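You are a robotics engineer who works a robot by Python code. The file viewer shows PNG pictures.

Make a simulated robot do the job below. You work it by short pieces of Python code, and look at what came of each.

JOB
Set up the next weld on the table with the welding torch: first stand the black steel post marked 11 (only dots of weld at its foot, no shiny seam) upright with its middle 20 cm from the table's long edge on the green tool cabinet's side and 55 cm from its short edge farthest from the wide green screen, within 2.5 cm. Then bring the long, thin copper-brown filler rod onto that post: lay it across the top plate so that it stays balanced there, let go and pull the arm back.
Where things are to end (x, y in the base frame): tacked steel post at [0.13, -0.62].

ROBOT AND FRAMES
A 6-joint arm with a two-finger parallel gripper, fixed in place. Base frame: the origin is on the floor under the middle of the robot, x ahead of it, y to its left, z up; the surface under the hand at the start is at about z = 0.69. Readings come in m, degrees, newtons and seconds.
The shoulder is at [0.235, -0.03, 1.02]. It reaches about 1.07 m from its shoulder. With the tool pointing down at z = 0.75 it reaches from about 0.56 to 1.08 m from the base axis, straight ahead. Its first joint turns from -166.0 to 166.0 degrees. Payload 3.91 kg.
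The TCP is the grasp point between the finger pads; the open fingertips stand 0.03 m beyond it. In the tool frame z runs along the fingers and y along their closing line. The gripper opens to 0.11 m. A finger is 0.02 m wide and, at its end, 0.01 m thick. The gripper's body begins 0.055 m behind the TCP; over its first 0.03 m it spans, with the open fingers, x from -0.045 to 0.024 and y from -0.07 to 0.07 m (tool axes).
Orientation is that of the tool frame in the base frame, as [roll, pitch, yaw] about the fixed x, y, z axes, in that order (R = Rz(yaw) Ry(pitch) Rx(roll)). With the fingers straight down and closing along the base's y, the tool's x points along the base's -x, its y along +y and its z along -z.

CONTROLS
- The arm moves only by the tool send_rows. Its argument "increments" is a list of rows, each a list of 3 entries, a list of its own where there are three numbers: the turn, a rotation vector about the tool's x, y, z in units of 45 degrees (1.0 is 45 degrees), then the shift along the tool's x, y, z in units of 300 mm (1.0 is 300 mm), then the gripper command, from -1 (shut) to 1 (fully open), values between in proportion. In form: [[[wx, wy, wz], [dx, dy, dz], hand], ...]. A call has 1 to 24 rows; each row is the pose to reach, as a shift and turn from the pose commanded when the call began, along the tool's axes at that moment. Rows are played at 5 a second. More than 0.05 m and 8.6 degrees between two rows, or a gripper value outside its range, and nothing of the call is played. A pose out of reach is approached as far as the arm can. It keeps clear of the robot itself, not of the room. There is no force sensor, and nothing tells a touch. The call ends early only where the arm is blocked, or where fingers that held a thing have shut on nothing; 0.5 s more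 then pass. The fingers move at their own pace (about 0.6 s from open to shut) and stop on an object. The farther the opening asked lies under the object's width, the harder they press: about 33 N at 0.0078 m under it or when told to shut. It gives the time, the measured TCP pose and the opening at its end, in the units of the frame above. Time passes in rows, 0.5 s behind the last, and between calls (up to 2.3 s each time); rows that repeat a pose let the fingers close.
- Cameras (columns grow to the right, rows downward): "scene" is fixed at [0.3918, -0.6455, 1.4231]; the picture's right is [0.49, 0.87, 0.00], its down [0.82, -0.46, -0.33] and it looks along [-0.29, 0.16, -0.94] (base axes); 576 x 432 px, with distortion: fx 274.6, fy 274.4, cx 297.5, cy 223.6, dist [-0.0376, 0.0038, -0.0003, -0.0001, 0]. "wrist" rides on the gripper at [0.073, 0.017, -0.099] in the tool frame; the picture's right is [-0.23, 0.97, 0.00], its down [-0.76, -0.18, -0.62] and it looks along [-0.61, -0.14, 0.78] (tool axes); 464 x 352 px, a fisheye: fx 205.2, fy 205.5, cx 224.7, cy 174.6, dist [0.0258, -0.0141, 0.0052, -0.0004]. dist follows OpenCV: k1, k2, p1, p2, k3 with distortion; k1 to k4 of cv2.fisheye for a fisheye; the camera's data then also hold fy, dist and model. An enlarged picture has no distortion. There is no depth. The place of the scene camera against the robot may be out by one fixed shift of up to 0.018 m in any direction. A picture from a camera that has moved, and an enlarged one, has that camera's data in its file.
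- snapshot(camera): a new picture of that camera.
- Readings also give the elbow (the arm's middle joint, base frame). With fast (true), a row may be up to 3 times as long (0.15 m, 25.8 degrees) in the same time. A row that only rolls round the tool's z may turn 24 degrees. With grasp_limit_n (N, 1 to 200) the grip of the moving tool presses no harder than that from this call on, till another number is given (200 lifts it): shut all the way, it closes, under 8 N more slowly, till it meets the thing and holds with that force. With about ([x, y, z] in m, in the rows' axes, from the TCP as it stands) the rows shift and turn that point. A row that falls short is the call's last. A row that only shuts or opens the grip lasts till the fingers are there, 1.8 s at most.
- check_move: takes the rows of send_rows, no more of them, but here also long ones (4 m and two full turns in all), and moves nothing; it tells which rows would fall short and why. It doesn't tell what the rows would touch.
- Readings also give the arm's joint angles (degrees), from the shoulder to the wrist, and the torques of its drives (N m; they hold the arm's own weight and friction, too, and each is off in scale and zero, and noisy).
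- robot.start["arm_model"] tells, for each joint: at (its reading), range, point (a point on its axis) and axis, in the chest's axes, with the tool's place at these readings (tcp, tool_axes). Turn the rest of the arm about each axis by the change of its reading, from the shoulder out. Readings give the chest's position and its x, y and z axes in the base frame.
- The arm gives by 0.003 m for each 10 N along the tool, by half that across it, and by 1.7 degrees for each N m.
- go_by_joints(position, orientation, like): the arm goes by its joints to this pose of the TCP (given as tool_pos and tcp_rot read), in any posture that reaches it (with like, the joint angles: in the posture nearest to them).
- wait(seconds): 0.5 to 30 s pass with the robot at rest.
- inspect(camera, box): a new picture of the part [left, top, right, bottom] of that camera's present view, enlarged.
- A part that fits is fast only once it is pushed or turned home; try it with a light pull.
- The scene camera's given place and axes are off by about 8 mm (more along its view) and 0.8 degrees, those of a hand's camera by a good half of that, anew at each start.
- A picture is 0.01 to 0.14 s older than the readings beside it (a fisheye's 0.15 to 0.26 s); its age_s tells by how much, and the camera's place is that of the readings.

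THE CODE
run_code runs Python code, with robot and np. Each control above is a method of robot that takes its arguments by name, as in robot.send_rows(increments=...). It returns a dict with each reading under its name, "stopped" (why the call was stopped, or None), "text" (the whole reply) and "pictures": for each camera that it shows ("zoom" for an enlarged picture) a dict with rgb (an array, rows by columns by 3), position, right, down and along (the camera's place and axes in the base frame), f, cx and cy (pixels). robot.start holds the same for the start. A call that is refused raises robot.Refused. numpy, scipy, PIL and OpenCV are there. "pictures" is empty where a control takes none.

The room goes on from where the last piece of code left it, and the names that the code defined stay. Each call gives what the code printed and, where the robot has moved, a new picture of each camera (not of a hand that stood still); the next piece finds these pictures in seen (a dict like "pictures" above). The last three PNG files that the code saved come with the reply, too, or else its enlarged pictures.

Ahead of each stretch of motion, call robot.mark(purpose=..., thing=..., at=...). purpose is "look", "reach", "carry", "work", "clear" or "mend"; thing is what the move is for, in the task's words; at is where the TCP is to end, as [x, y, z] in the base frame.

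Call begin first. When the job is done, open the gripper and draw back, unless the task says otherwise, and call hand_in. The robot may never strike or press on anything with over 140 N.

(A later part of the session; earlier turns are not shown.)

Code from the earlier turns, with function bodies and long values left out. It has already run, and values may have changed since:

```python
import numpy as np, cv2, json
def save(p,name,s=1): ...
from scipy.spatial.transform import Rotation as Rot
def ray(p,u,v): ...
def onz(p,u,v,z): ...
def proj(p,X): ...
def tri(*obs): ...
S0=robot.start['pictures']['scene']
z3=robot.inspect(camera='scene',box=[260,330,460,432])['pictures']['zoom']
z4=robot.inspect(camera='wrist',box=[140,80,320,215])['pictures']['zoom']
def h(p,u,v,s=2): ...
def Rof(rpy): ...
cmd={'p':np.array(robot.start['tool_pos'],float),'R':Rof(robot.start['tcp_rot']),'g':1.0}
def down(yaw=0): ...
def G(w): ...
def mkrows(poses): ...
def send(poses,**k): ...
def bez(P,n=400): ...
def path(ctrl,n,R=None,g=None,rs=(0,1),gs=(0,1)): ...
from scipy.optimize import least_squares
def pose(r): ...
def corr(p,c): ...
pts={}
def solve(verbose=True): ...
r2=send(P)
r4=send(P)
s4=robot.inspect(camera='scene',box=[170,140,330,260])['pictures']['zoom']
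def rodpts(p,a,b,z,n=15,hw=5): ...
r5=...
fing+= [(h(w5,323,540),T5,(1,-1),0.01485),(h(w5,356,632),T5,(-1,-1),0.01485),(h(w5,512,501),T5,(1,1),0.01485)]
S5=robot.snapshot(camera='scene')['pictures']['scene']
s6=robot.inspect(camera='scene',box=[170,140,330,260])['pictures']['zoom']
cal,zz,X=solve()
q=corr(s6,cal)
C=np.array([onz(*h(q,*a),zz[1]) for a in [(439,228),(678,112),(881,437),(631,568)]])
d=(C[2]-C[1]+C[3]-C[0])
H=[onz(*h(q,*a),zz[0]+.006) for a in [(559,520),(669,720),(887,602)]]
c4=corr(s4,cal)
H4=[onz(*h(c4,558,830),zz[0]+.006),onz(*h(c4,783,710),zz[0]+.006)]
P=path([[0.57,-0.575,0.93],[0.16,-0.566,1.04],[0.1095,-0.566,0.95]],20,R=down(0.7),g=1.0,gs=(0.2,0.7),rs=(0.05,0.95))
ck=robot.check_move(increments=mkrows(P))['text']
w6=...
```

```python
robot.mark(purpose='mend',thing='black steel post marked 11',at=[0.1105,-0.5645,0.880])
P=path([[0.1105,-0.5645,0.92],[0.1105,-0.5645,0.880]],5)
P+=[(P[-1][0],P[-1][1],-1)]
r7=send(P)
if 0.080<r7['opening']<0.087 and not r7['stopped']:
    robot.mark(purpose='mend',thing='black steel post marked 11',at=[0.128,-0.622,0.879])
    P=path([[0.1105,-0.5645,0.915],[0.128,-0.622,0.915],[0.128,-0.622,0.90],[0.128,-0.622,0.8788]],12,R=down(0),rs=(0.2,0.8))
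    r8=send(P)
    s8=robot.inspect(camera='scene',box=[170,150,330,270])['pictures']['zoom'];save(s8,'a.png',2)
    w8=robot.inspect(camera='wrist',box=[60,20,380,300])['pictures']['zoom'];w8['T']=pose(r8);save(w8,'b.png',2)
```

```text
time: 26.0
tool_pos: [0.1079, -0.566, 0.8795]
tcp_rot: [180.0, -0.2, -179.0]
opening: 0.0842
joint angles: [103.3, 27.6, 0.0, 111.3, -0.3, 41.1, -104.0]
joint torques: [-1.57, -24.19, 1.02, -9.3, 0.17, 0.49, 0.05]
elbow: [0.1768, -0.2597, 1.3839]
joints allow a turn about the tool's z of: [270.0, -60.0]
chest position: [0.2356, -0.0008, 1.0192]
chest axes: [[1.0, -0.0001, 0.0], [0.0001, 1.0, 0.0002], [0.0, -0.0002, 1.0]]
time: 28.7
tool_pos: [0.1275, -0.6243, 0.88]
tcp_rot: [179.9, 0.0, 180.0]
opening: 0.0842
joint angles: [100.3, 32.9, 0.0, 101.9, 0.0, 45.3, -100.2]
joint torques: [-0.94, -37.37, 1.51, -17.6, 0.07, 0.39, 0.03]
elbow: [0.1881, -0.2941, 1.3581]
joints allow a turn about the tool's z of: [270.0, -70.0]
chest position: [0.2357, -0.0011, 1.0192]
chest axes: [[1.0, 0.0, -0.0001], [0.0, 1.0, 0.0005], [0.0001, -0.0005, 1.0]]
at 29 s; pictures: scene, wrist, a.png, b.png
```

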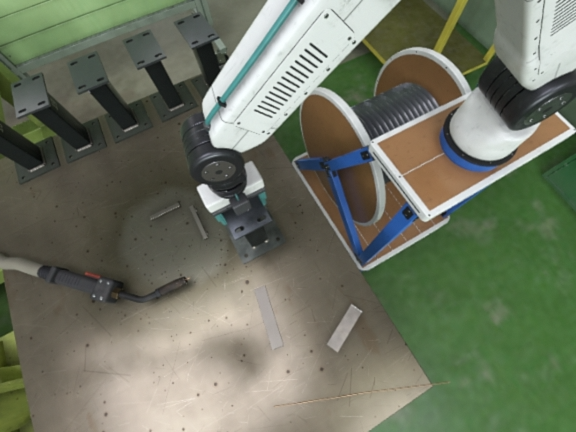

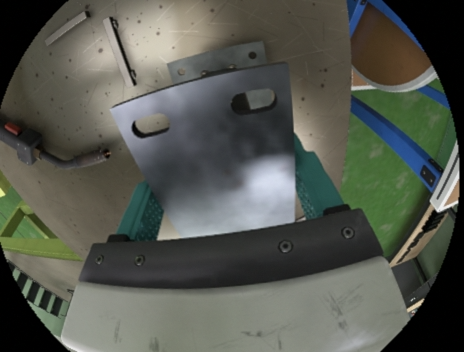

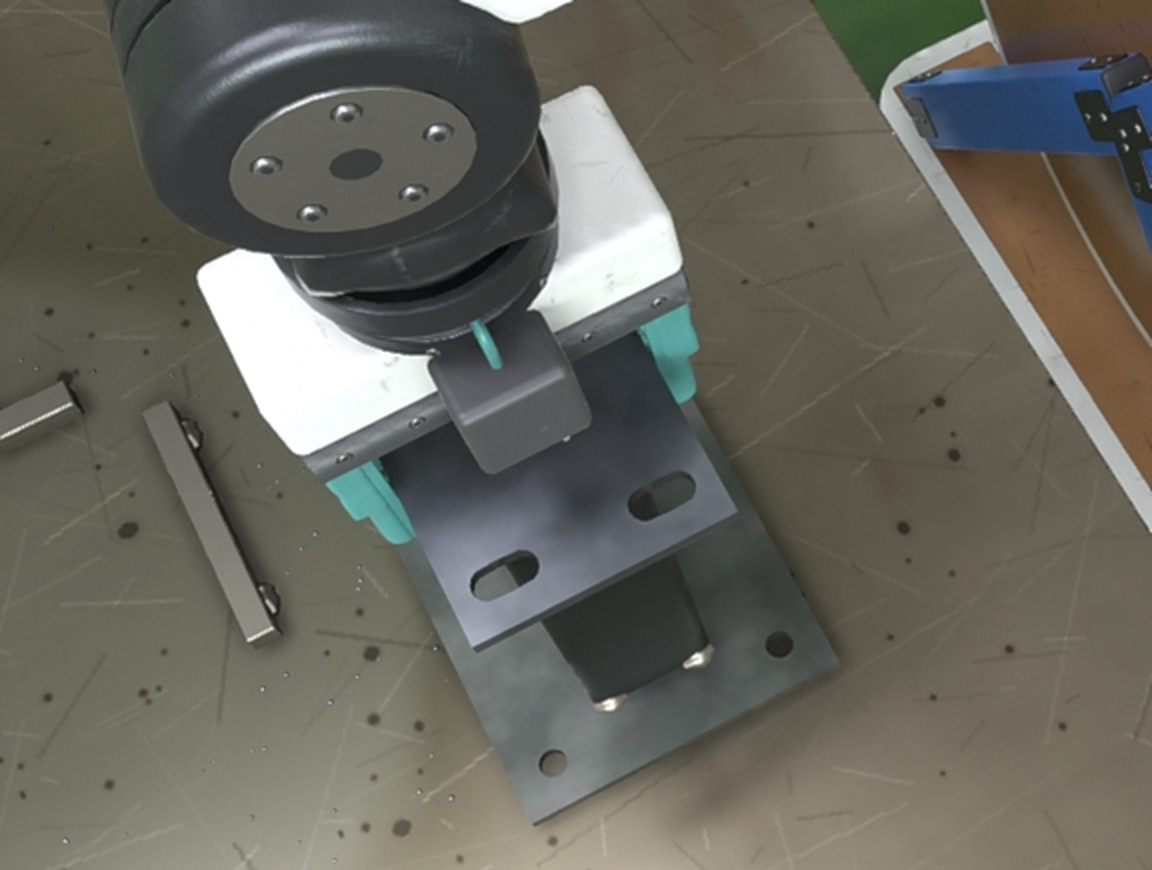

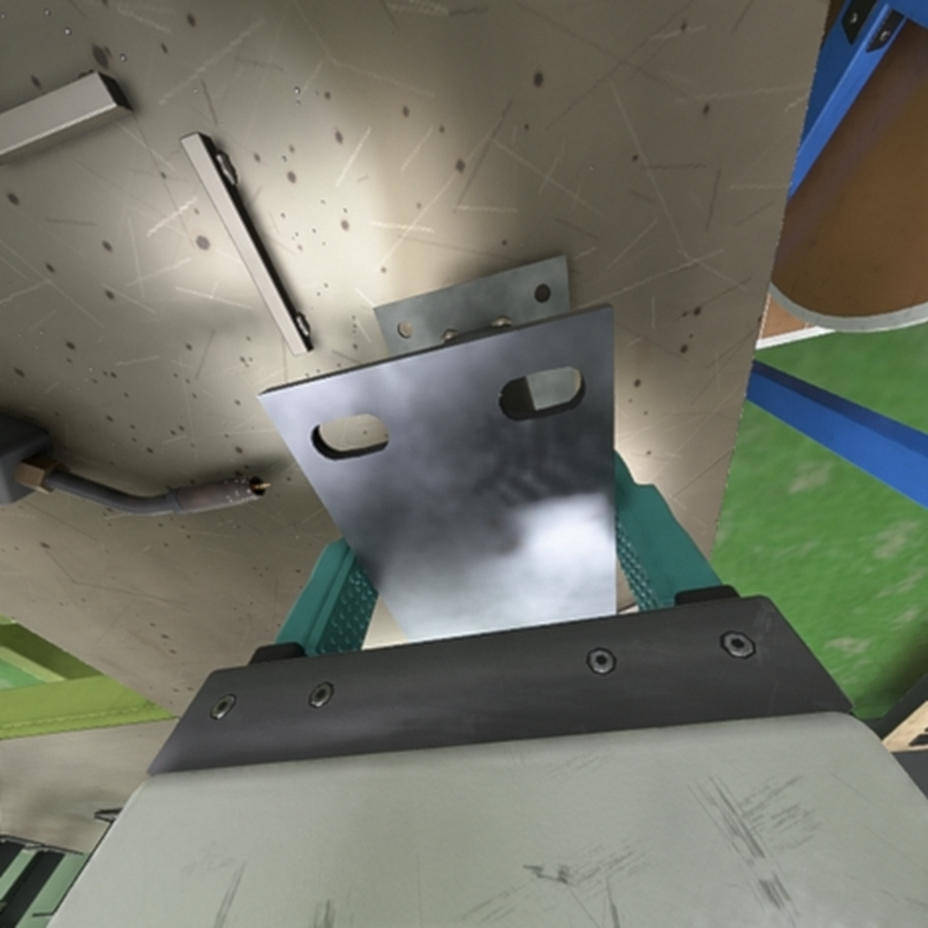

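```python
robot.mark(purpose='clear',thing='black steel post marked 11',at=[0.14,-0.622,0.955])
cmd['g']=1.0
P=[(cmd['p'].copy(),cmd['R'],1.0)]+path([[0.128,-0.622,0.93],[0.14,-0.622,0.955]],5)
r9=send(P)
s9=robot.inspect(camera='scene',box=[170,150,330,270])['pictures']['zoom'];save(s9,'a.png',2)
w9=robot.inspect(camera='wrist',box=[130,20,320,200])['pictures']['zoom'];w9['T']=pose(r9);save(w9,'b.png',2)
```

```text
time: 30.7
tool_pos: [0.1403, -0.6213, 0.9561]
tcp_rot: [179.9, 0.0, 180.0]
opening: 0.1097
joint angles: [99.1, 26.8, 0.0, 100.0, -0.1, 53.3, -99.1]
joint torques: [-0.96, -25.37, 0.98, -12.01, -0.05, 0.1, 0.03]
elbow: [0.2001, -0.2596, 1.3864]
joints allow a turn about the tool's z of: [270.0, -70.0]
chest position: [0.2357, -0.0007, 1.0192]
chest axes: [[1.0, 0.0, -0.0001], [0.0, 1.0, 0.0001], [0.0001, -0.0001, 1.0]]
at 31 s; pictures: scene, wrist, a.png, b.png
```

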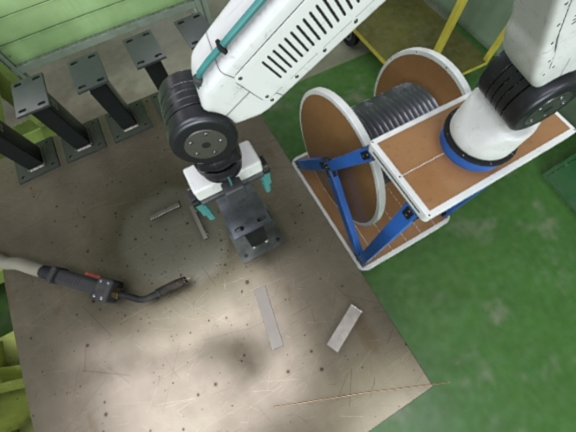

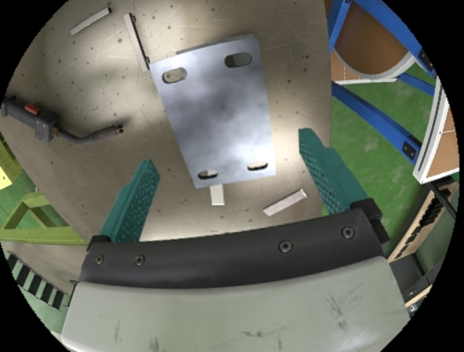

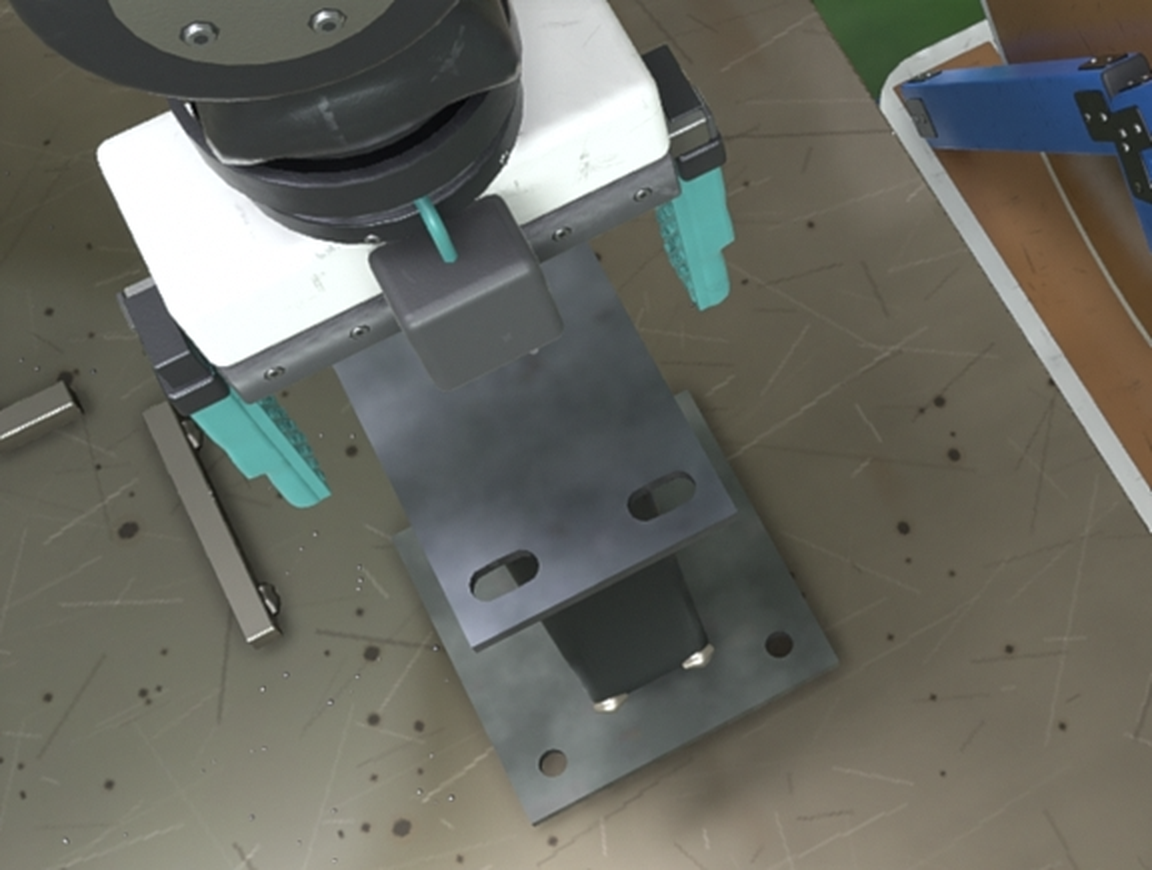

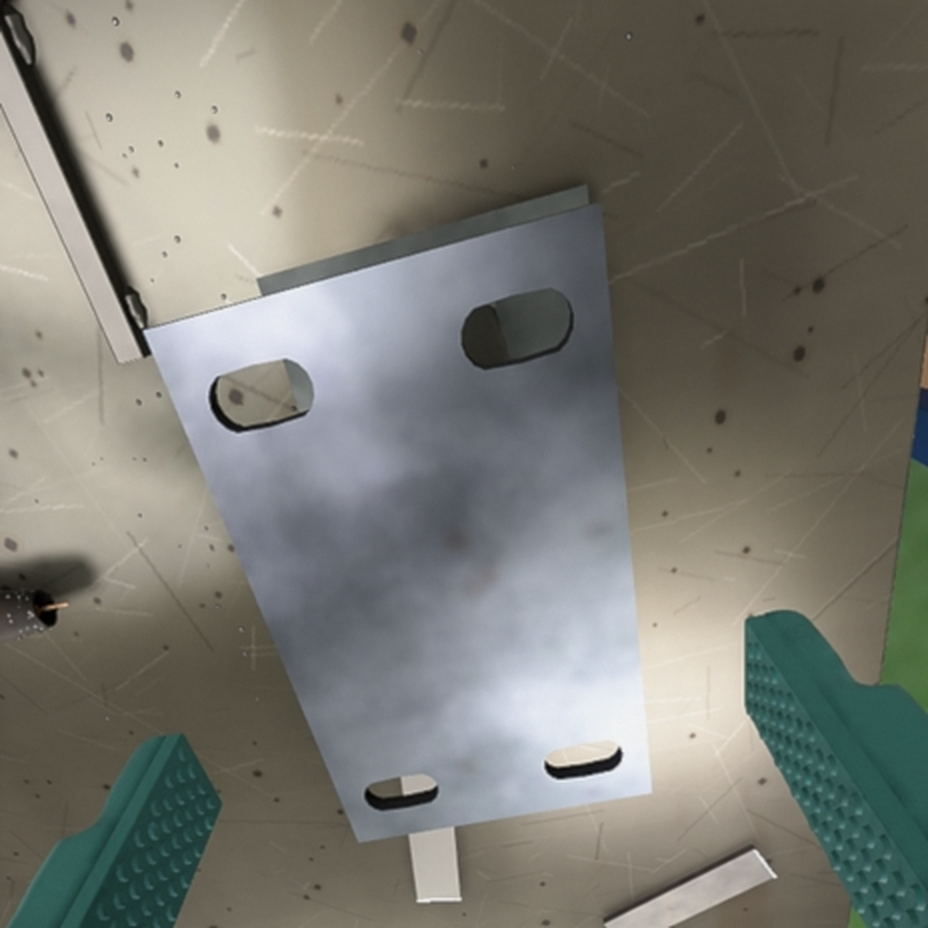

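```python
q=corr(w9,cal);C9=np.array([onz(*h(q,*a),zz[1]) for a in [(143,330),(601,203),(651,793),(358,842)]]);print(C9,C9.mean(0))
q=corr(s9,cal);print('scene',(onz(*h(q,393,537),zz[0]+.006)+onz(*h(q,838,659),zz[0]+.006))/2)
robot.mark(purpose='reach',thing='copper-brown filler rod',at=[0.604,-0.577,0.717])
P=path([[0.28,-0.61,0.99],[0.6042,-0.577,0.93],[0.6042,-0.577,0.735]],20,R=down(67.5),g=G(0.024),gs=(0.3,0.8),rs=(0.05,0.9))
ck=robot.check_move(increments=mkrows(P))['text'];print(ck)
if 'every row' in ck:
    r10=send(P);T10=pose(r10)
    w10=robot.inspect(camera='wrist',box=[140,60,320,220])['pictures']['zoom'];w10['T']=T10
    s10=robot.inspect(camera='scene',box=[170,150,330,270])['pictures']['zoom']
    save(w10,'a.png',2);save(s10,'b.png',2)
```

```text
[[ 0.0665 -0.6677  0.8889]
 [ 0.0672 -0.5816  0.8889]
 [ 0.1996 -0.5827  0.8889]
 [ 0.1991 -0.6683  0.8889]] [ 0.1331 -0.6251  0.8889]
scene [ 0.1289 -0.6248  0.6943]
every row is in reach
time: 35.0
tool_pos: [0.6049, -0.5761, 0.7363]
tcp_rot: [179.9, -0.1, -112.6]
opening: 0.0238
joint angles: [55.9, 51.5, 0.0, 90.6, -0.3, 37.9, -123.1]
joint torques: [-0.56, -33.44, 0.92, -9.93, -0.07, 0.01, -0.05]
elbow: [0.435, -0.33, 1.2551]
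joints allow a turn about the tool's z of: [290.0, -50.0]
chest position: [0.2357, -0.0008, 1.0192]
chest axes: [[1.0, 0.0, -0.0001], [0.0, 1.0, 0.0002], [0.0001, -0.0002, 1.0]]
at 35 s; pictures: scene, wrist, a.png, b.png
```

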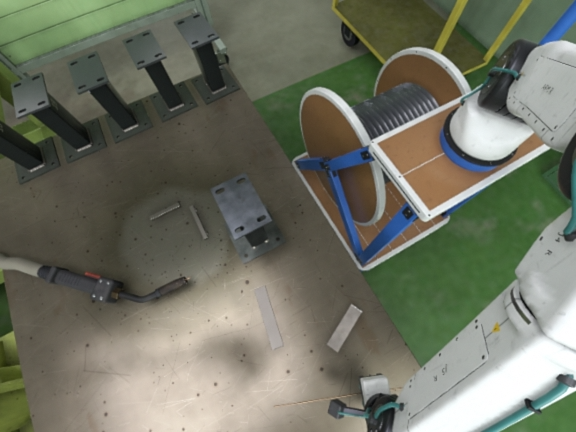

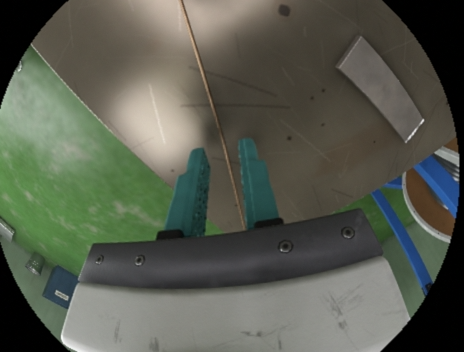

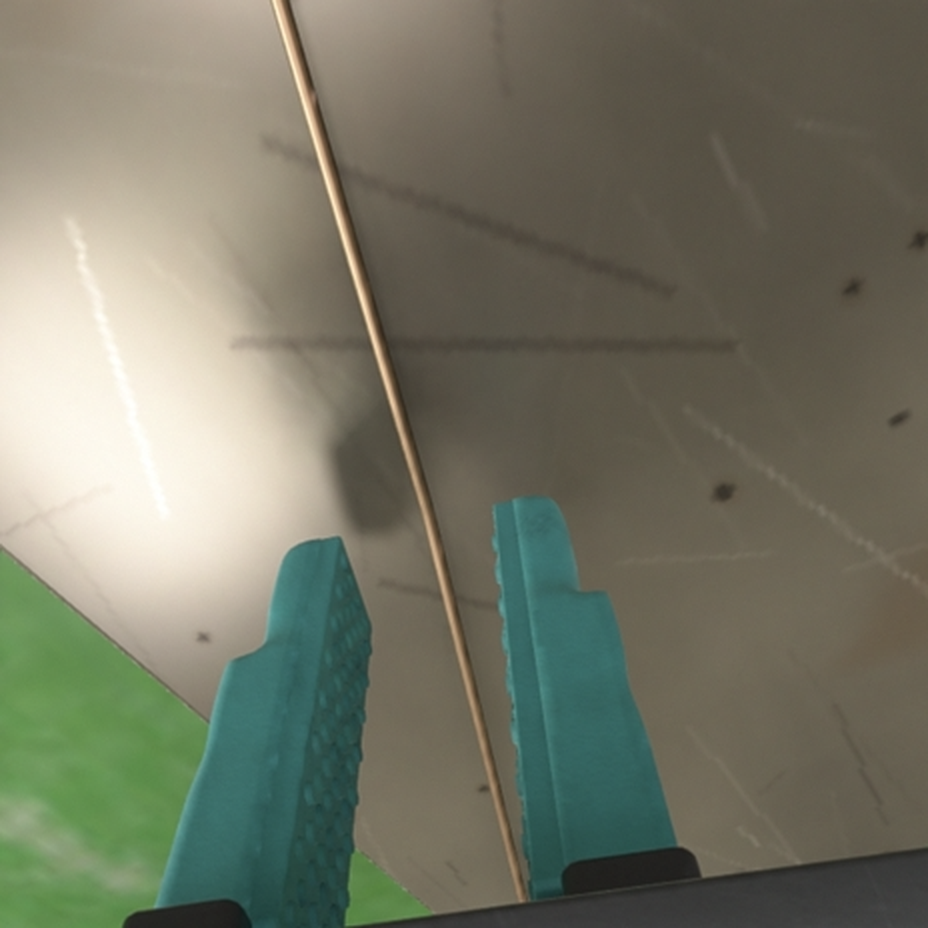

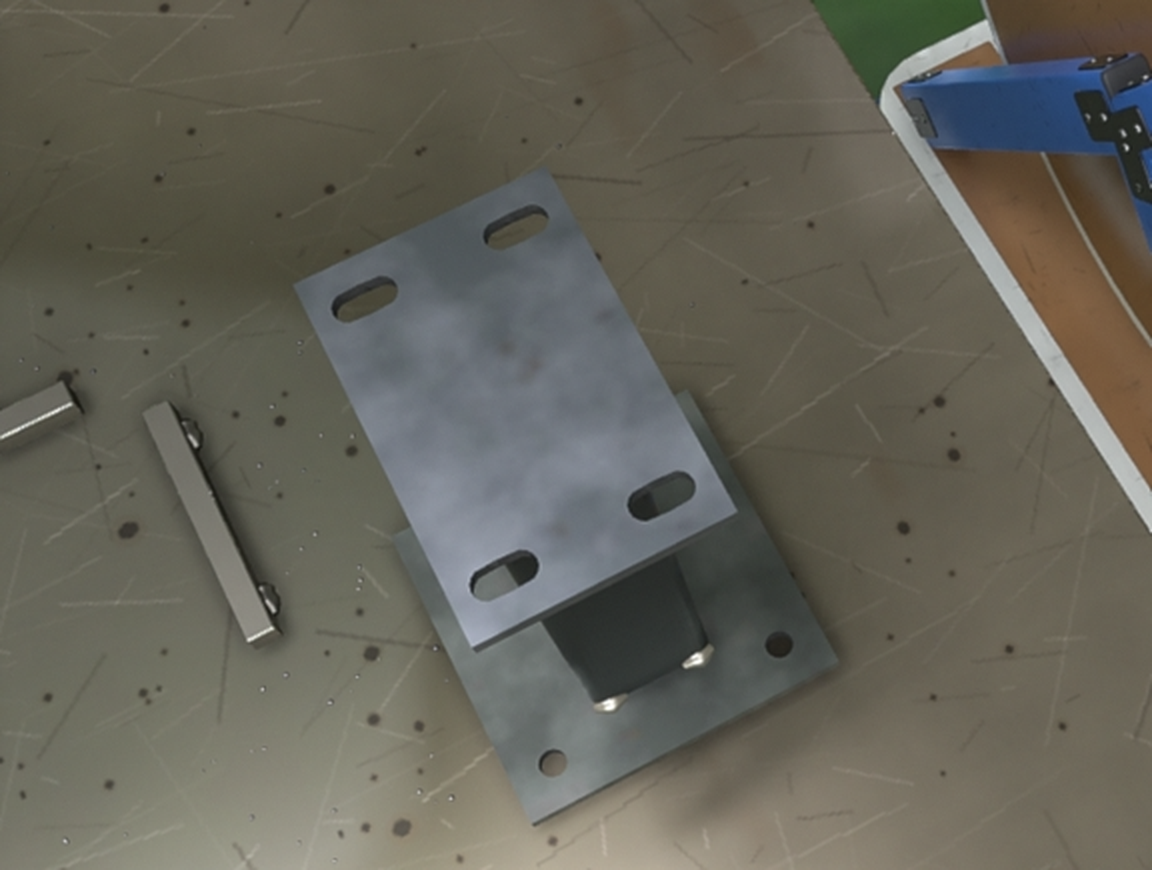

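```python
for n,a in dict(t4=(723,492),t7=(203,637),v0=(919,240),v1=(853,287),v2=(899,418),v4=(484,789)).items(): pts[n][1].append(h(w10,*a))
for n,a,b in zip('abcd',[(143,330),(601,203),(651,793),(358,842)],[(293,285),(548,168),(735,508),(471,644)]): pts['q'+n]=('top',[h(w9,*a),h(s10,*b)])
for n,a,b in zip('abcd',[(176,391),(618,273),(662,822),(376,870)],[(439,228),(678,112),(881,437),(631,568)]): pts['r'+n]=('top',[h(w6,*a),h(s6,*b)])
fing+= [(h(w10,340,537),T10,(1,-1),0.0119),(h(w10,372,626),T10,(-1,-1),0.0119),(h(w10,493,505),T10,(1,1),0.0119)]
def key(T): return tuple(np.round(T[0],4))
def adj(p,c,dT):
    q=corr(p,c)
    if 'T' in p:
        d=dT[key(p['T'])];dR=Rot.from_rotvec(d[3:]);t=p['T'][0]
        q['position']=t+d[:3]+dR.apply(q['position']-t)
        for k in('right','down','along'): q[k]=dR.apply(q[k])
    return q
def solve2():
    names=list(pts);keys=list(dict.fromkeys(key(o[0]['T']) for n in names for o in pts[n][1] if 'T' in o[0]));nk=len(keys);o0=17+6*nk
    x0=np.r_[cal,zz,0,np.zeros(6*nk),np.concatenate([onz(corr(pts[n][1][0][0],cal),*pts[n][1][0][1:],{'table':.688,'top':.889}.get(pts[n][0],.694)) for n in names])]
    def res(x):
        c=x[:12];dT={k:x[17+6*i:23+6*i] for i,k in enumerate(keys)}
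        out=list(c/np.r_[[.012]*3,[.012]*3,[.003]*3,[.006]*3])+[(x[12]-.69)/.005,(x[14]-.03)/.002,(x[15]-.009)/.003,x[16]/.0007]
        for d in dT.values(): out+=list(d/np.r_[[.001]*3,[.003]*3])
        cache={}
        def e(p,u,v,X):
            if id(p) not in cache: cache[id(p)]=adj(p,c,dT)
            q=cache[id(p)];D=X-q['position'];zc=D@q['along']
            return [(D@q['right']/zc-(u-q['cx'])/q['f'])/.0015,(D@q['down']/zc-(v-q['cy'])/q['f'])/.0015]
        for i,n in enumerate(names):
            X=x[o0+3*i:o0+3+3*i];k,obs=pts[n]
            if k=='table': out.append((X[2]-x[12])/.0002)
            if k=='top': out.append((X[2]-x[13])/.0002)
            for o in obs: out+=e(*o,X)
        for o,T,(sx,sy),hw in fing:
            d=dT[key(T)];out+=[t/2 for t in e(*o,T[0]+d[:3]+(Rot.from_rotvec(d[3:])*T[1]).apply([sx*x[15],sy*(hw+x[16]),x[14]]))]
        return np.array(out)
    s=least_squares(res,x0,x_scale=0.01,max_nfev=12)
    Cv=np.linalg.inv(s.jac.T@s.jac)
    print('cal',s.x[:12],'\nzt,ztop,zf,xf,dw',s.x[12:17],'rms',np.sqrt(np.mean(s.fun**2)),np.abs(s.fun).max())
    dT={k:s.x[17+6*i:23+6*i] for i,k in enumerate(keys)}
    for i,k in enumerate(keys):
        g=np.zeros(len(s.x));g[19+6*i]=1;g[12]=-1;g[14]=-1
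        print(np.array(k),dT[k],'gap',round(k[2]+g@s.x,4),round(np.sqrt(g@Cv@g),4))
    return s.x[:12],s.x[12:16],{n:s.x[o0+3*i:o0+3+3*i] for i,n in enumerate(names)},dT
cal,zz,X,dT=solve2()
print('post',np.mean([X['q'+n] for n in 'abcd'],0),np.linalg.norm(X['qa']-X['qb']),'corner',X['t9'])
d=dT[key(T10)];Tt=(T10[0]+d[:3],Rot.from_rotvec(d[3:])*T10[1]);print(Tt[0],Tt[1].as_euler('xyz',degrees=True))
q=adj(w10,cal,dT)
for a in [(281,0),(340,200),(424,500),(472,690),(521,895)]:
    Pw=onz(*h(q,*a),zz[0]+.0012);print(Pw,Tt[1].inv().apply(Pw-Tt[0]))
for p,a,b in [(z3,(79,572),(1087,439)),(z4,(125,505),(750,592))]:
    q=adj(p,cal,dT);A=onz(*h(q,*a),zz[0]+.0012);B=onz(*h(q,*b),zz[0]+.0012);print((A+B)/2,np.linalg.norm(A-B),Tt[1].inv().apply((A+B)/2-Tt[0]))
```

```text
cal [ 0.0048  0.0162 -0.0053 -0.0009  0.0164 -0.001   0.005   0.0015  0.0009
  0.0004  0.0049 -0.    ] 
zt,ztop,zf,xf,dw [0.6895 0.8897 0.0294 0.0094 0.0008] rms 0.41121797126916343 2.563736686975722
[ 0.3476 -0.528   1.0971] [ 0.0002 -0.0009  0.0002 -0.0012  0.0009 -0.0002] gap 0.3784 0.001
[ 0.6041 -0.5754  0.7516] [ 0.0008  0.0005  0.0007  0.0009 -0.0006 -0.001 ] gap 0.0333 0.0009
[ 0.6049 -0.5761  0.7363] [-0.0003 -0.0002  0.0008  0.0001 -0.0004  0.0011] gap 0.0182 0.0009
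[ 0.0277 -0.8203  0.9648] [ 0.0003  0.0002  0.0005  0.0011 -0.0005  0.0014] gap 0.2463 0.001
[ 0.0189 -0.8202  0.8797] [-0.0001  0.0005 -0.0005 -0.0019  0.0003 -0.0007] gap 0.1602 0.0009
[ 0.0224 -0.8218  0.9323] [-0.0003 -0.0003 -0.     -0.0007  0.0007  0.0004] gap 0.2133 0.0013
[ 0.1273 -0.6206  0.8806] [ 0.0001  0.0001 -0.0001  0.0004 -0.0005 -0.    ] gap 0.1615 0.0012
[ 0.1403 -0.6213  0.9561] [-0.0012  0.0007 -0.0026  0.0003  0.0019  0.0002] gap 0.2346 0.0011
[ 0.1082 -0.5658  0.9492] [ 0.0004 -0.0008  0.0011 -0.0004 -0.0009  0.0002] gap 0.2313 0.0011
post [ 0.1296 -0.6239  0.8897] 0.08482029555160088 corner [ 0.6741 -0.4266  0.6895]
[ 0.6046 -0.5763  0.7371] [ 179.9194   -0.0861 -112.5393]
[ 0.5754 -0.6491  0.6907] [ 0.0784 -0.0009  0.0465]
[ 0.5841 -0.6264  0.6907] [ 0.0541 -0.0003  0.0465]
[ 0.6031 -0.5796  0.6907] [0.0036 0.0001 0.0464]
[ 0.6213 -0.5373  0.6907] [-0.0425 -0.0005  0.0463]
[ 0.6504 -0.4717  0.6907] [-0.1142 -0.0023  0.0462]
[ 0.6076 -0.5787  0.6907] 0.4191652583155635 [ 0.001  -0.0037  0.0464]
[ 0.6082 -0.579   0.6907] 0.41961871615171153 [ 0.0011 -0.0044  0.0464]
at 35 s; pictures: none, as the robot has not moved
```

```python
robot.mark(purpose='reach',thing='copper-brown filler rod',at=[0.604,-0.5775,0.7165])
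P=path([[0.604,-0.5775,0.7165]],4)
P+=[(P[-1][0],P[-1][1],-1)]
r11=send(P);T11=pose(r11)
w11=robot.inspect(camera='wrist',box=[180,110,270,190])['pictures']['zoom'];w11['T']=T11
save(w11,'a.png',2)
```

```text
time: 36.7
tool_pos: [0.6041, -0.5765, 0.721]
tcp_rot: [-180.0, -0.1, -112.6]
opening: 0.003
joint angles: [56.0, 53.1, 0.0, 90.1, 0.0, 36.7, -123.4]
joint torques: [-0.6, -28.62, 1.26, -7.02, -0.06, 0.29, 0.02]
elbow: [0.4394, -0.3361, 1.2443]
joints allow a turn about the tool's z of: [290.0, -50.0]
chest position: [0.2356, -0.0006, 1.0192]
chest axes: [[1.0, 0.0, 0.0001], [0.0, 1.0, 0.0], [-0.0001, 0.0, 1.0]]
at 37 s; pictures: scene, wrist, a.png
```

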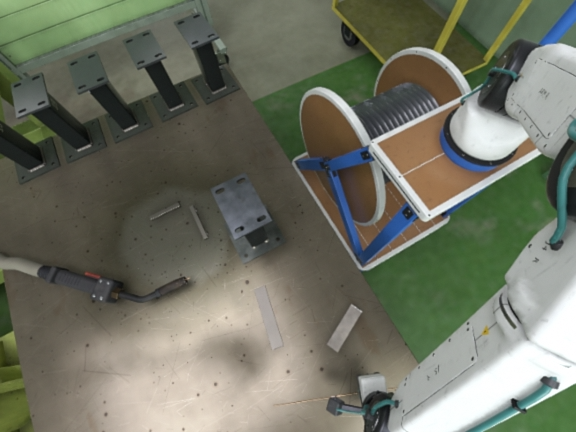

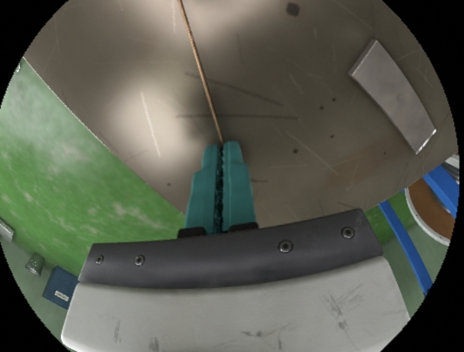

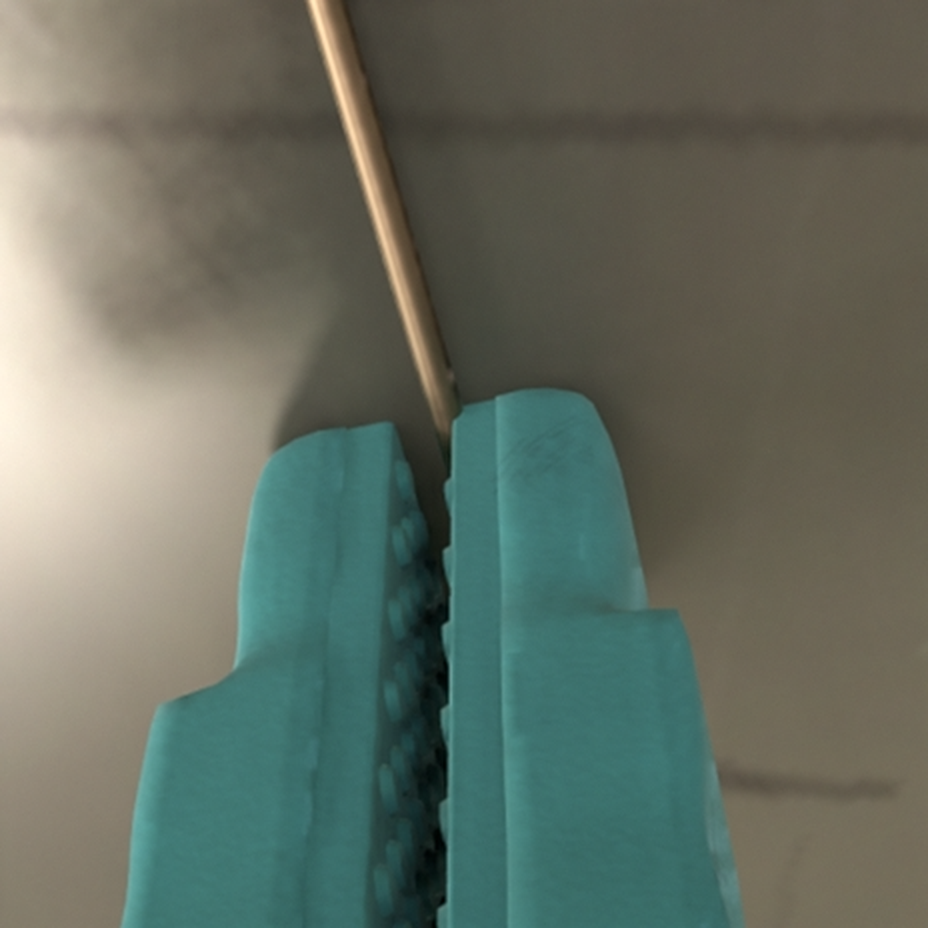

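```python
rr=robot.inspect(camera='wrist',box=[195,120,250,175]);print(rr['text'])
w12=rr['pictures']['zoom'];w12['T']=T11
g=(255*(w12['rgb']/255.)**0.6).astype(np.uint8);save(g,'a.png',2)
q=corr(w11,cal)
def intool(q,u,v,zt,T):
    o,d=ray(q,u,v);o=T[1].inv().apply(o-T[0]);d=T[1].inv().apply(d);return o+d*(zt-o[2])/d[2]
for a in [(392,422),(462,405),(325,0),(385,210),(440,390)]: print(a,intool(*h(q,*a),0.0294,T11))
w13=robot.inspect(camera='wrist',box=[140,60,320,220])['pictures']['zoom'];w13['T']=T11;save(w13,'b.png',2)
s13=robot.inspect(camera='scene',box=[260,330,460,432])['pictures']['zoom'];save((0.5*s13['rgb']+0.5*z3['rgb']).astype(np.uint8),'c.png',2)
```

```text
8.21 times; it has an f, cx and cy of its own
(392, 422) [ 0.01   -0.0027  0.0294]
(462, 405) [0.0102 0.0024 0.0294]
(325, 0) [0.0397 0.0007 0.0294]
(385, 210) [0.0256 0.0008 0.0294]
(440, 390) [0.0117 0.0012 0.0294]
at 37 s; pictures: a.png, b.png, c.png
```

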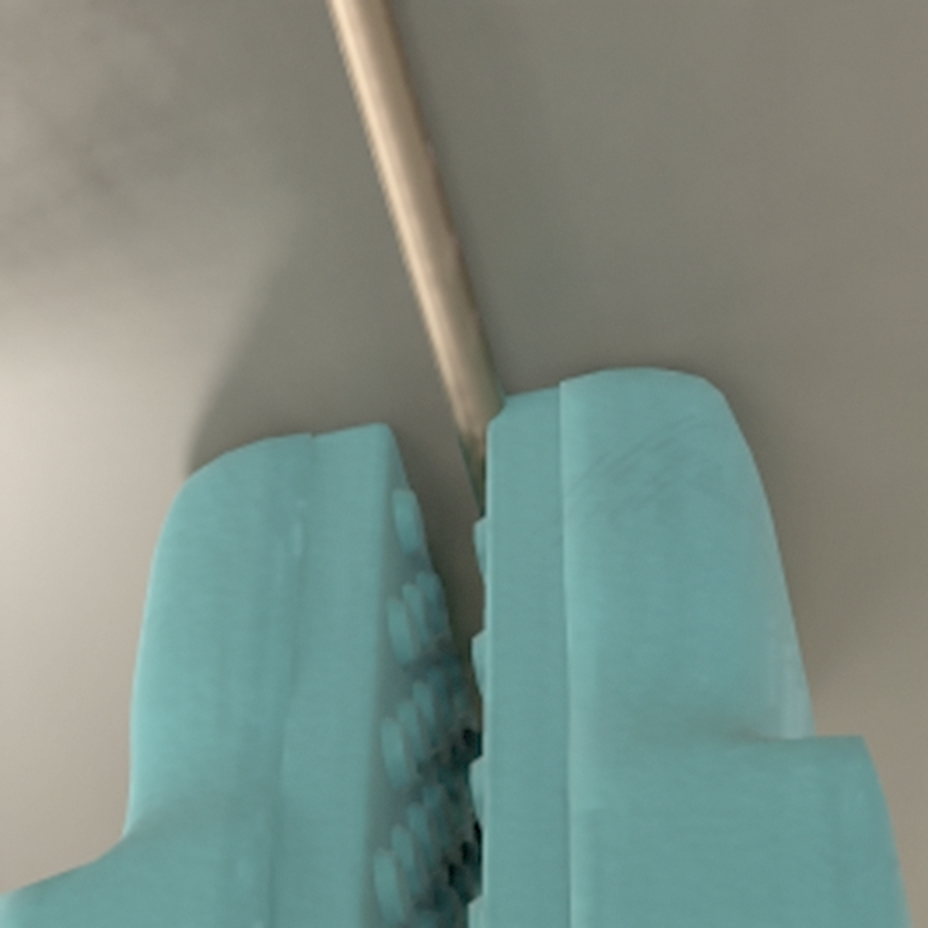

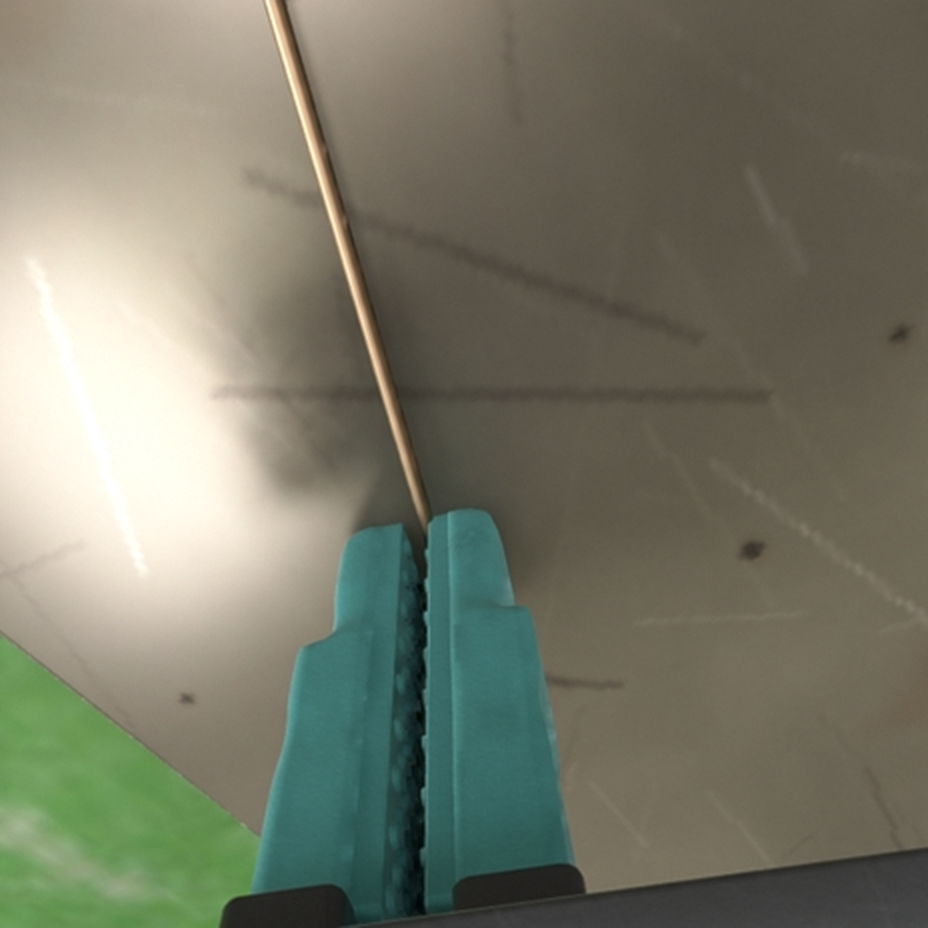

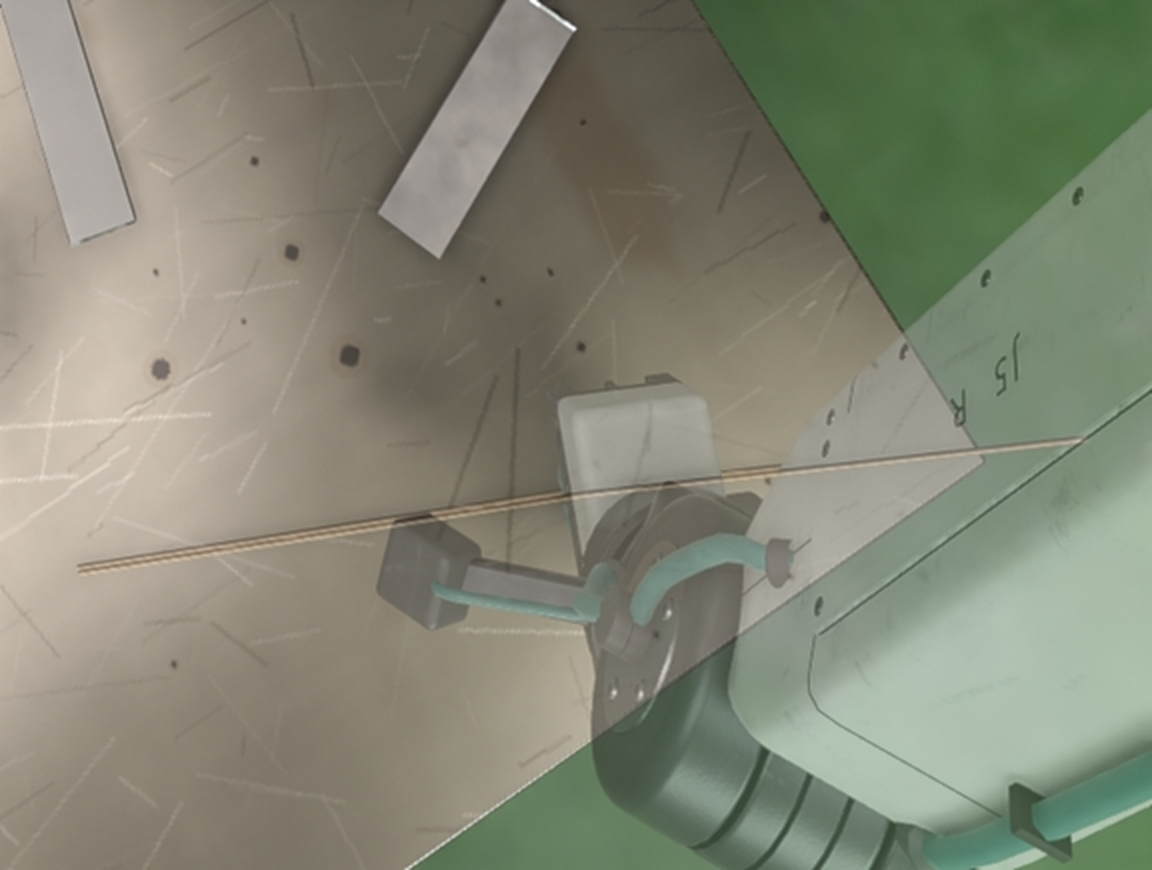

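```python
def locate(p,obs):
    q0=corr(p,cal);t=p['T'][0]
    def res(d):
        q=adj(p,cal,{key(p['T']):d})
        return np.r_[np.concatenate([(proj(q,X[n])[0]-h(p,*a)[1:])/p['f']/.0015 for n,a in obs.items()]),d[:3]/.005,d[3:]/.003]
    s=least_squares(res,np.zeros(6),x_scale=.01);return s.x,np.abs(s.fun).max()
q=adj(w10,cal,dT)
for n,a in dict(x0=(233,345),x1=(737,347),x2=(70,220),x3=(165,516),x4=(265,140),x5=(676,293)).items(): X[n]=onz(*h(q,*a),zz[0])
d,e=locate(w13,dict(t4=(752,550),t7=(187,698),v1=(901,333),x0=(214,393),x1=(771,396),x2=(32,260),x3=(143,573),x4=(245,175),x5=(706,337)))
print(d,e,'true z',T11[0][2]+d[2],'gap',T11[0][2]+d[2]-zz[0]-zz[2])
am=robot.start['arm_model']
def fk(qs):
    p=np.array(am['tcp'])
    for i in range(6,-1,-1):
        a=np.array(am['axis'][i]);c=np.array(am['point'][i])
        p=c+Rot.from_rotvec(a*np.radians(qs[i]-am['at'][i])).apply(p-c)
    return p+[0.235,0,1.02]
for r_ in (r2,r4,r7,r8,r9,r5,r10,r11): print(r_['tool_pos'],fk(r_['joint angles']))
```

```text
[-0.0004  0.0001 -0.0012 -0.0004 -0.0025 -0.0004] 1.710824041336207 true z 0.7197626736709046 gap 0.0008074261235486227
[0.0189, -0.8202, 0.8797] [ 0.0183 -0.8205  0.8804]
[0.1273, -0.6206, 0.8806] [ 0.1276 -0.6206  0.8809]
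[0.1079, -0.566, 0.8795] [ 0.1078 -0.5648  0.8802]
[0.1275, -0.6243, 0.88] [ 0.1272 -0.6225  0.8801]
[0.1403, -0.6213, 0.9561] [ 0.1398 -0.6219  0.9559]
[0.6041, -0.5754, 0.7516] [ 0.6035 -0.5751  0.7518]
[0.6049, -0.5761, 0.7363] [ 0.604  -0.576   0.7366]
[0.6041, -0.5765, 0.721] [ 0.6039 -0.5769  0.7207]
at 37 s; pictures: none, as the robot has not moved
```

```python
robot.mark(purpose='carry',thing='copper-brown filler rod',at=[0.130,-0.624,0.921])
P=path([[0.604,-0.5775,0.755]],6)
r14=send(P);T14=pose(r14)
w14=robot.inspect(camera='wrist',box=[180,110,270,190])['pictures']['zoom'];w14['T']=T14;save(w14,'a.png',2)
s14=robot.inspect(camera='scene',box=[260,330,460,432])['pictures']['zoom'];save(s14,'b.png',2)
```

```text
time: 38.2
tool_pos: [0.6025, -0.5772, 0.7554]
tcp_rot: [-180.0, -0.1, -112.6]
opening: 0.003
joint angles: [56.0, 49.7, 0.0, 90.9, -0.1, 39.4, -123.3]
joint torques: [-1.2, -32.17, 1.06, -10.87, 0.03, 0.17, -0.01]
elbow: [0.4305, -0.3264, 1.2679]
joints allow a turn about the tool's z of: [290.0, -50.0]
chest position: [0.2357, -0.0007, 1.0192]
chest axes: [[1.0, 0.0, -0.0001], [0.0, 1.0, 0.0001], [0.0001, -0.0001, 1.0]]
at 38 s; pictures: scene, wrist, a.png, b.png
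```

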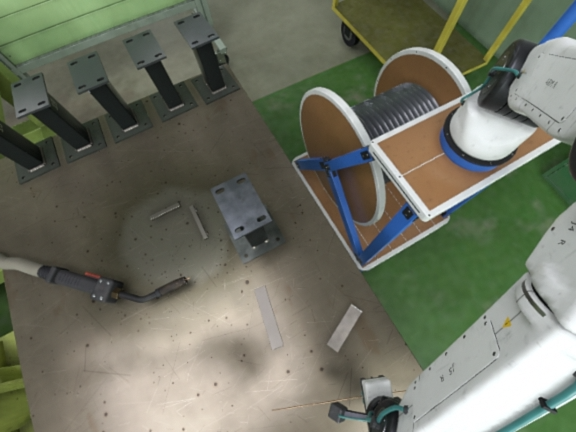

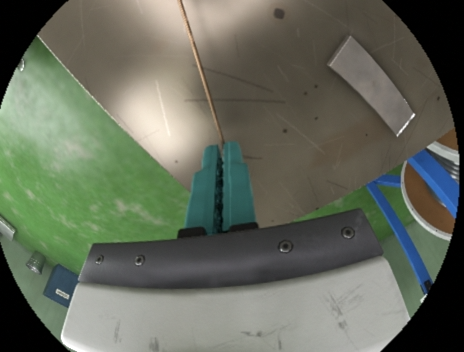

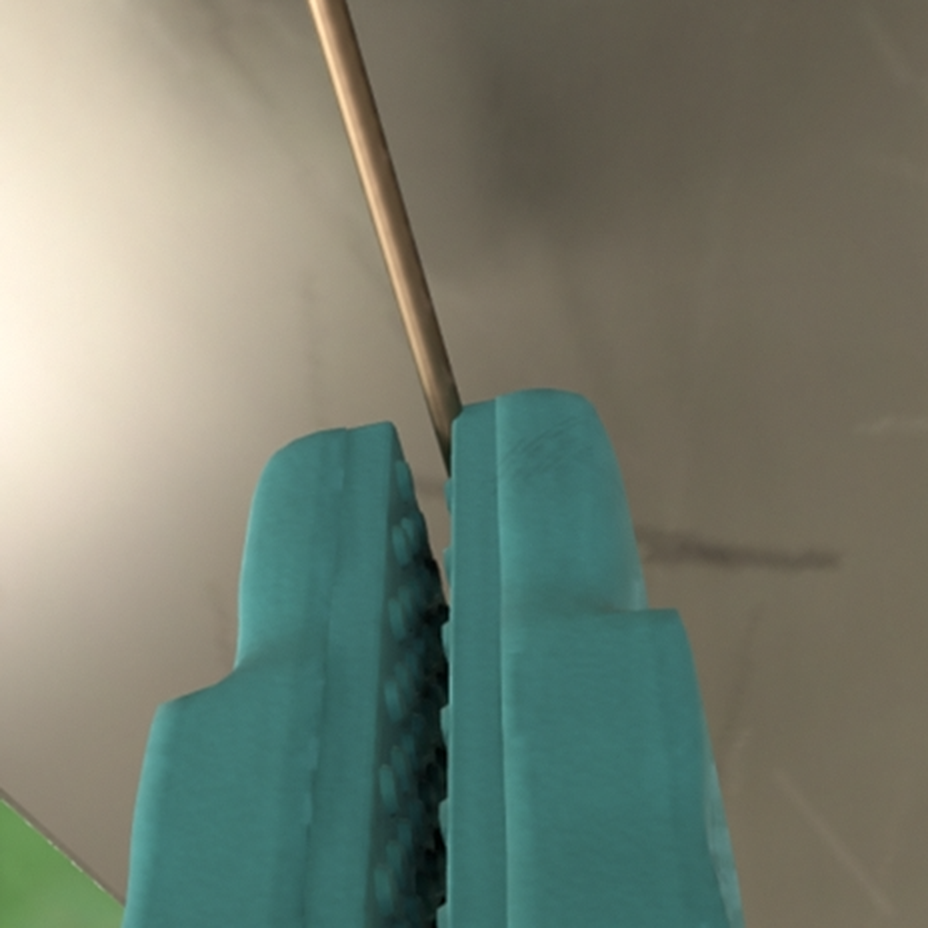

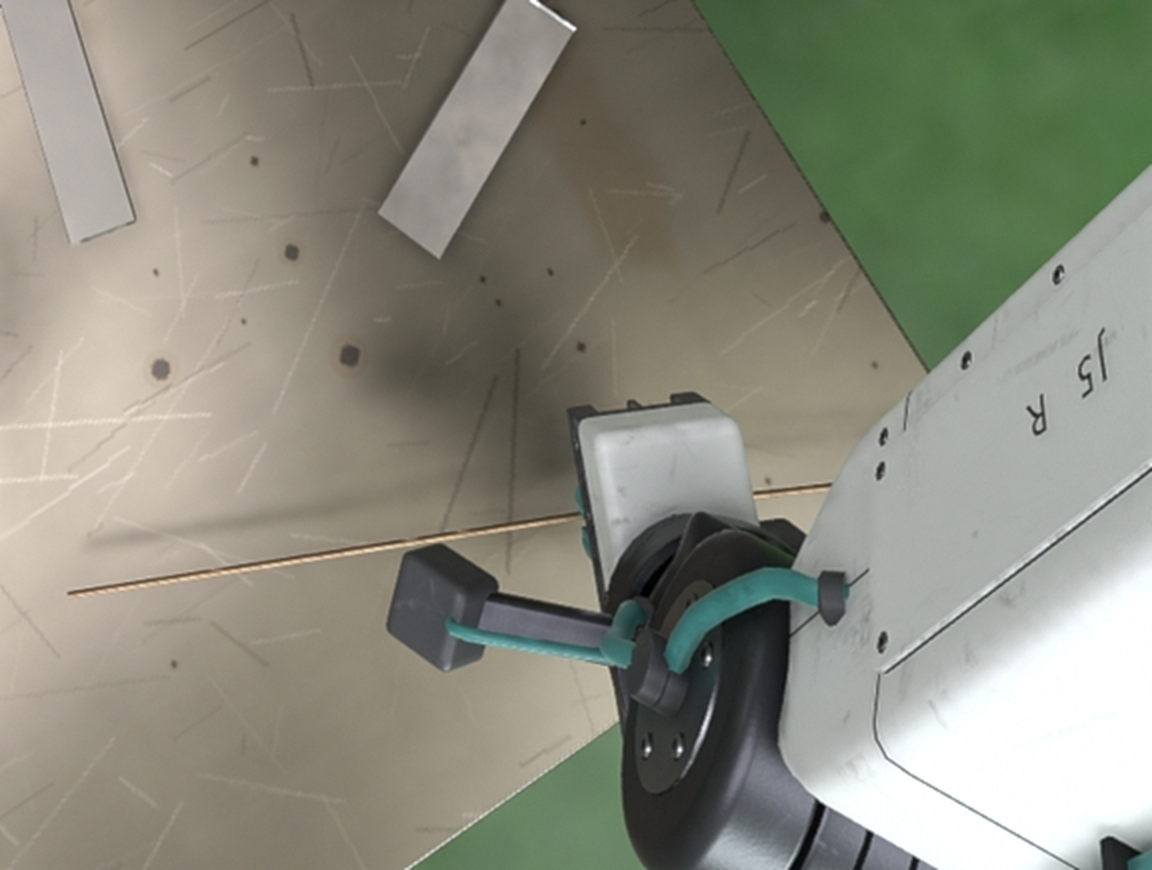

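```python
robot.mark(purpose='carry',thing='copper-brown filler rod',at=[0.130,-0.624,0.921])
P=path([[0.60,-0.578,0.95],[0.52,-0.59,1.02],[0.17,-0.624,0.99],[0.130,-0.624,0.945]],24,R=down(0),rs=(0.15,0.9))
cl=[]
for p,R,g in P:
    Q=p+R.apply([[t,0,0.03] for t in np.linspace(-.21,.21,43)])
    D=np.maximum(np.abs(Q-[0.13,-0.624,0.79])-[0.065,0.065,0.1],0);cl.append(np.linalg.norm(D,axis=1).min())
print(np.round(cl,3))
ck=robot.check_move(increments=mkrows(P))['text'];print(ck)
if 'every row' in ck and min(cl)>0.02:
    r15=send(P);T15=pose(r15)
    w15=robot.inspect(camera='wrist',box=[130,20,320,210])['pictures']['zoom'];w15['T']=T15;save(w15,'a.png',2)
    s15=robot.inspect(camera='scene',box=[130,110,410,320])['pictures']['zoom'];save(s15,'b.png',2)
```

```text
[0.339 0.339 0.338 0.336 0.33  0.318 0.297 0.268 0.229 0.185 0.138 0.095
 0.066 0.063 0.063 0.062 0.058 0.054 0.049 0.043 0.037 0.031 0.027 0.025]
every row is in reach
time: 43.5
tool_pos: [0.1277, -0.6246, 0.9452]
tcp_rot: [-179.9, 0.0, -179.8]
opening: 0.003
joint angles: [100.1, 27.9, 0.0, 99.7, 0.0, 52.3, -100.3]
joint torques: [-1.18, -26.0, 1.09, -12.88, -0.12, 0.14, 0.03]
elbow: [0.1913, -0.2653, 1.3803]
joints allow a turn about the tool's z of: [270.0, -70.0]
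chest position: [0.2357, -0.0007, 1.0192]
chest axes: [[1.0, 0.0, -0.0001], [0.0, 1.0, 0.0001], [0.0001, -0.0001, 1.0]]
at 43 s; pictures: scene, wrist, a.png, b.png
```

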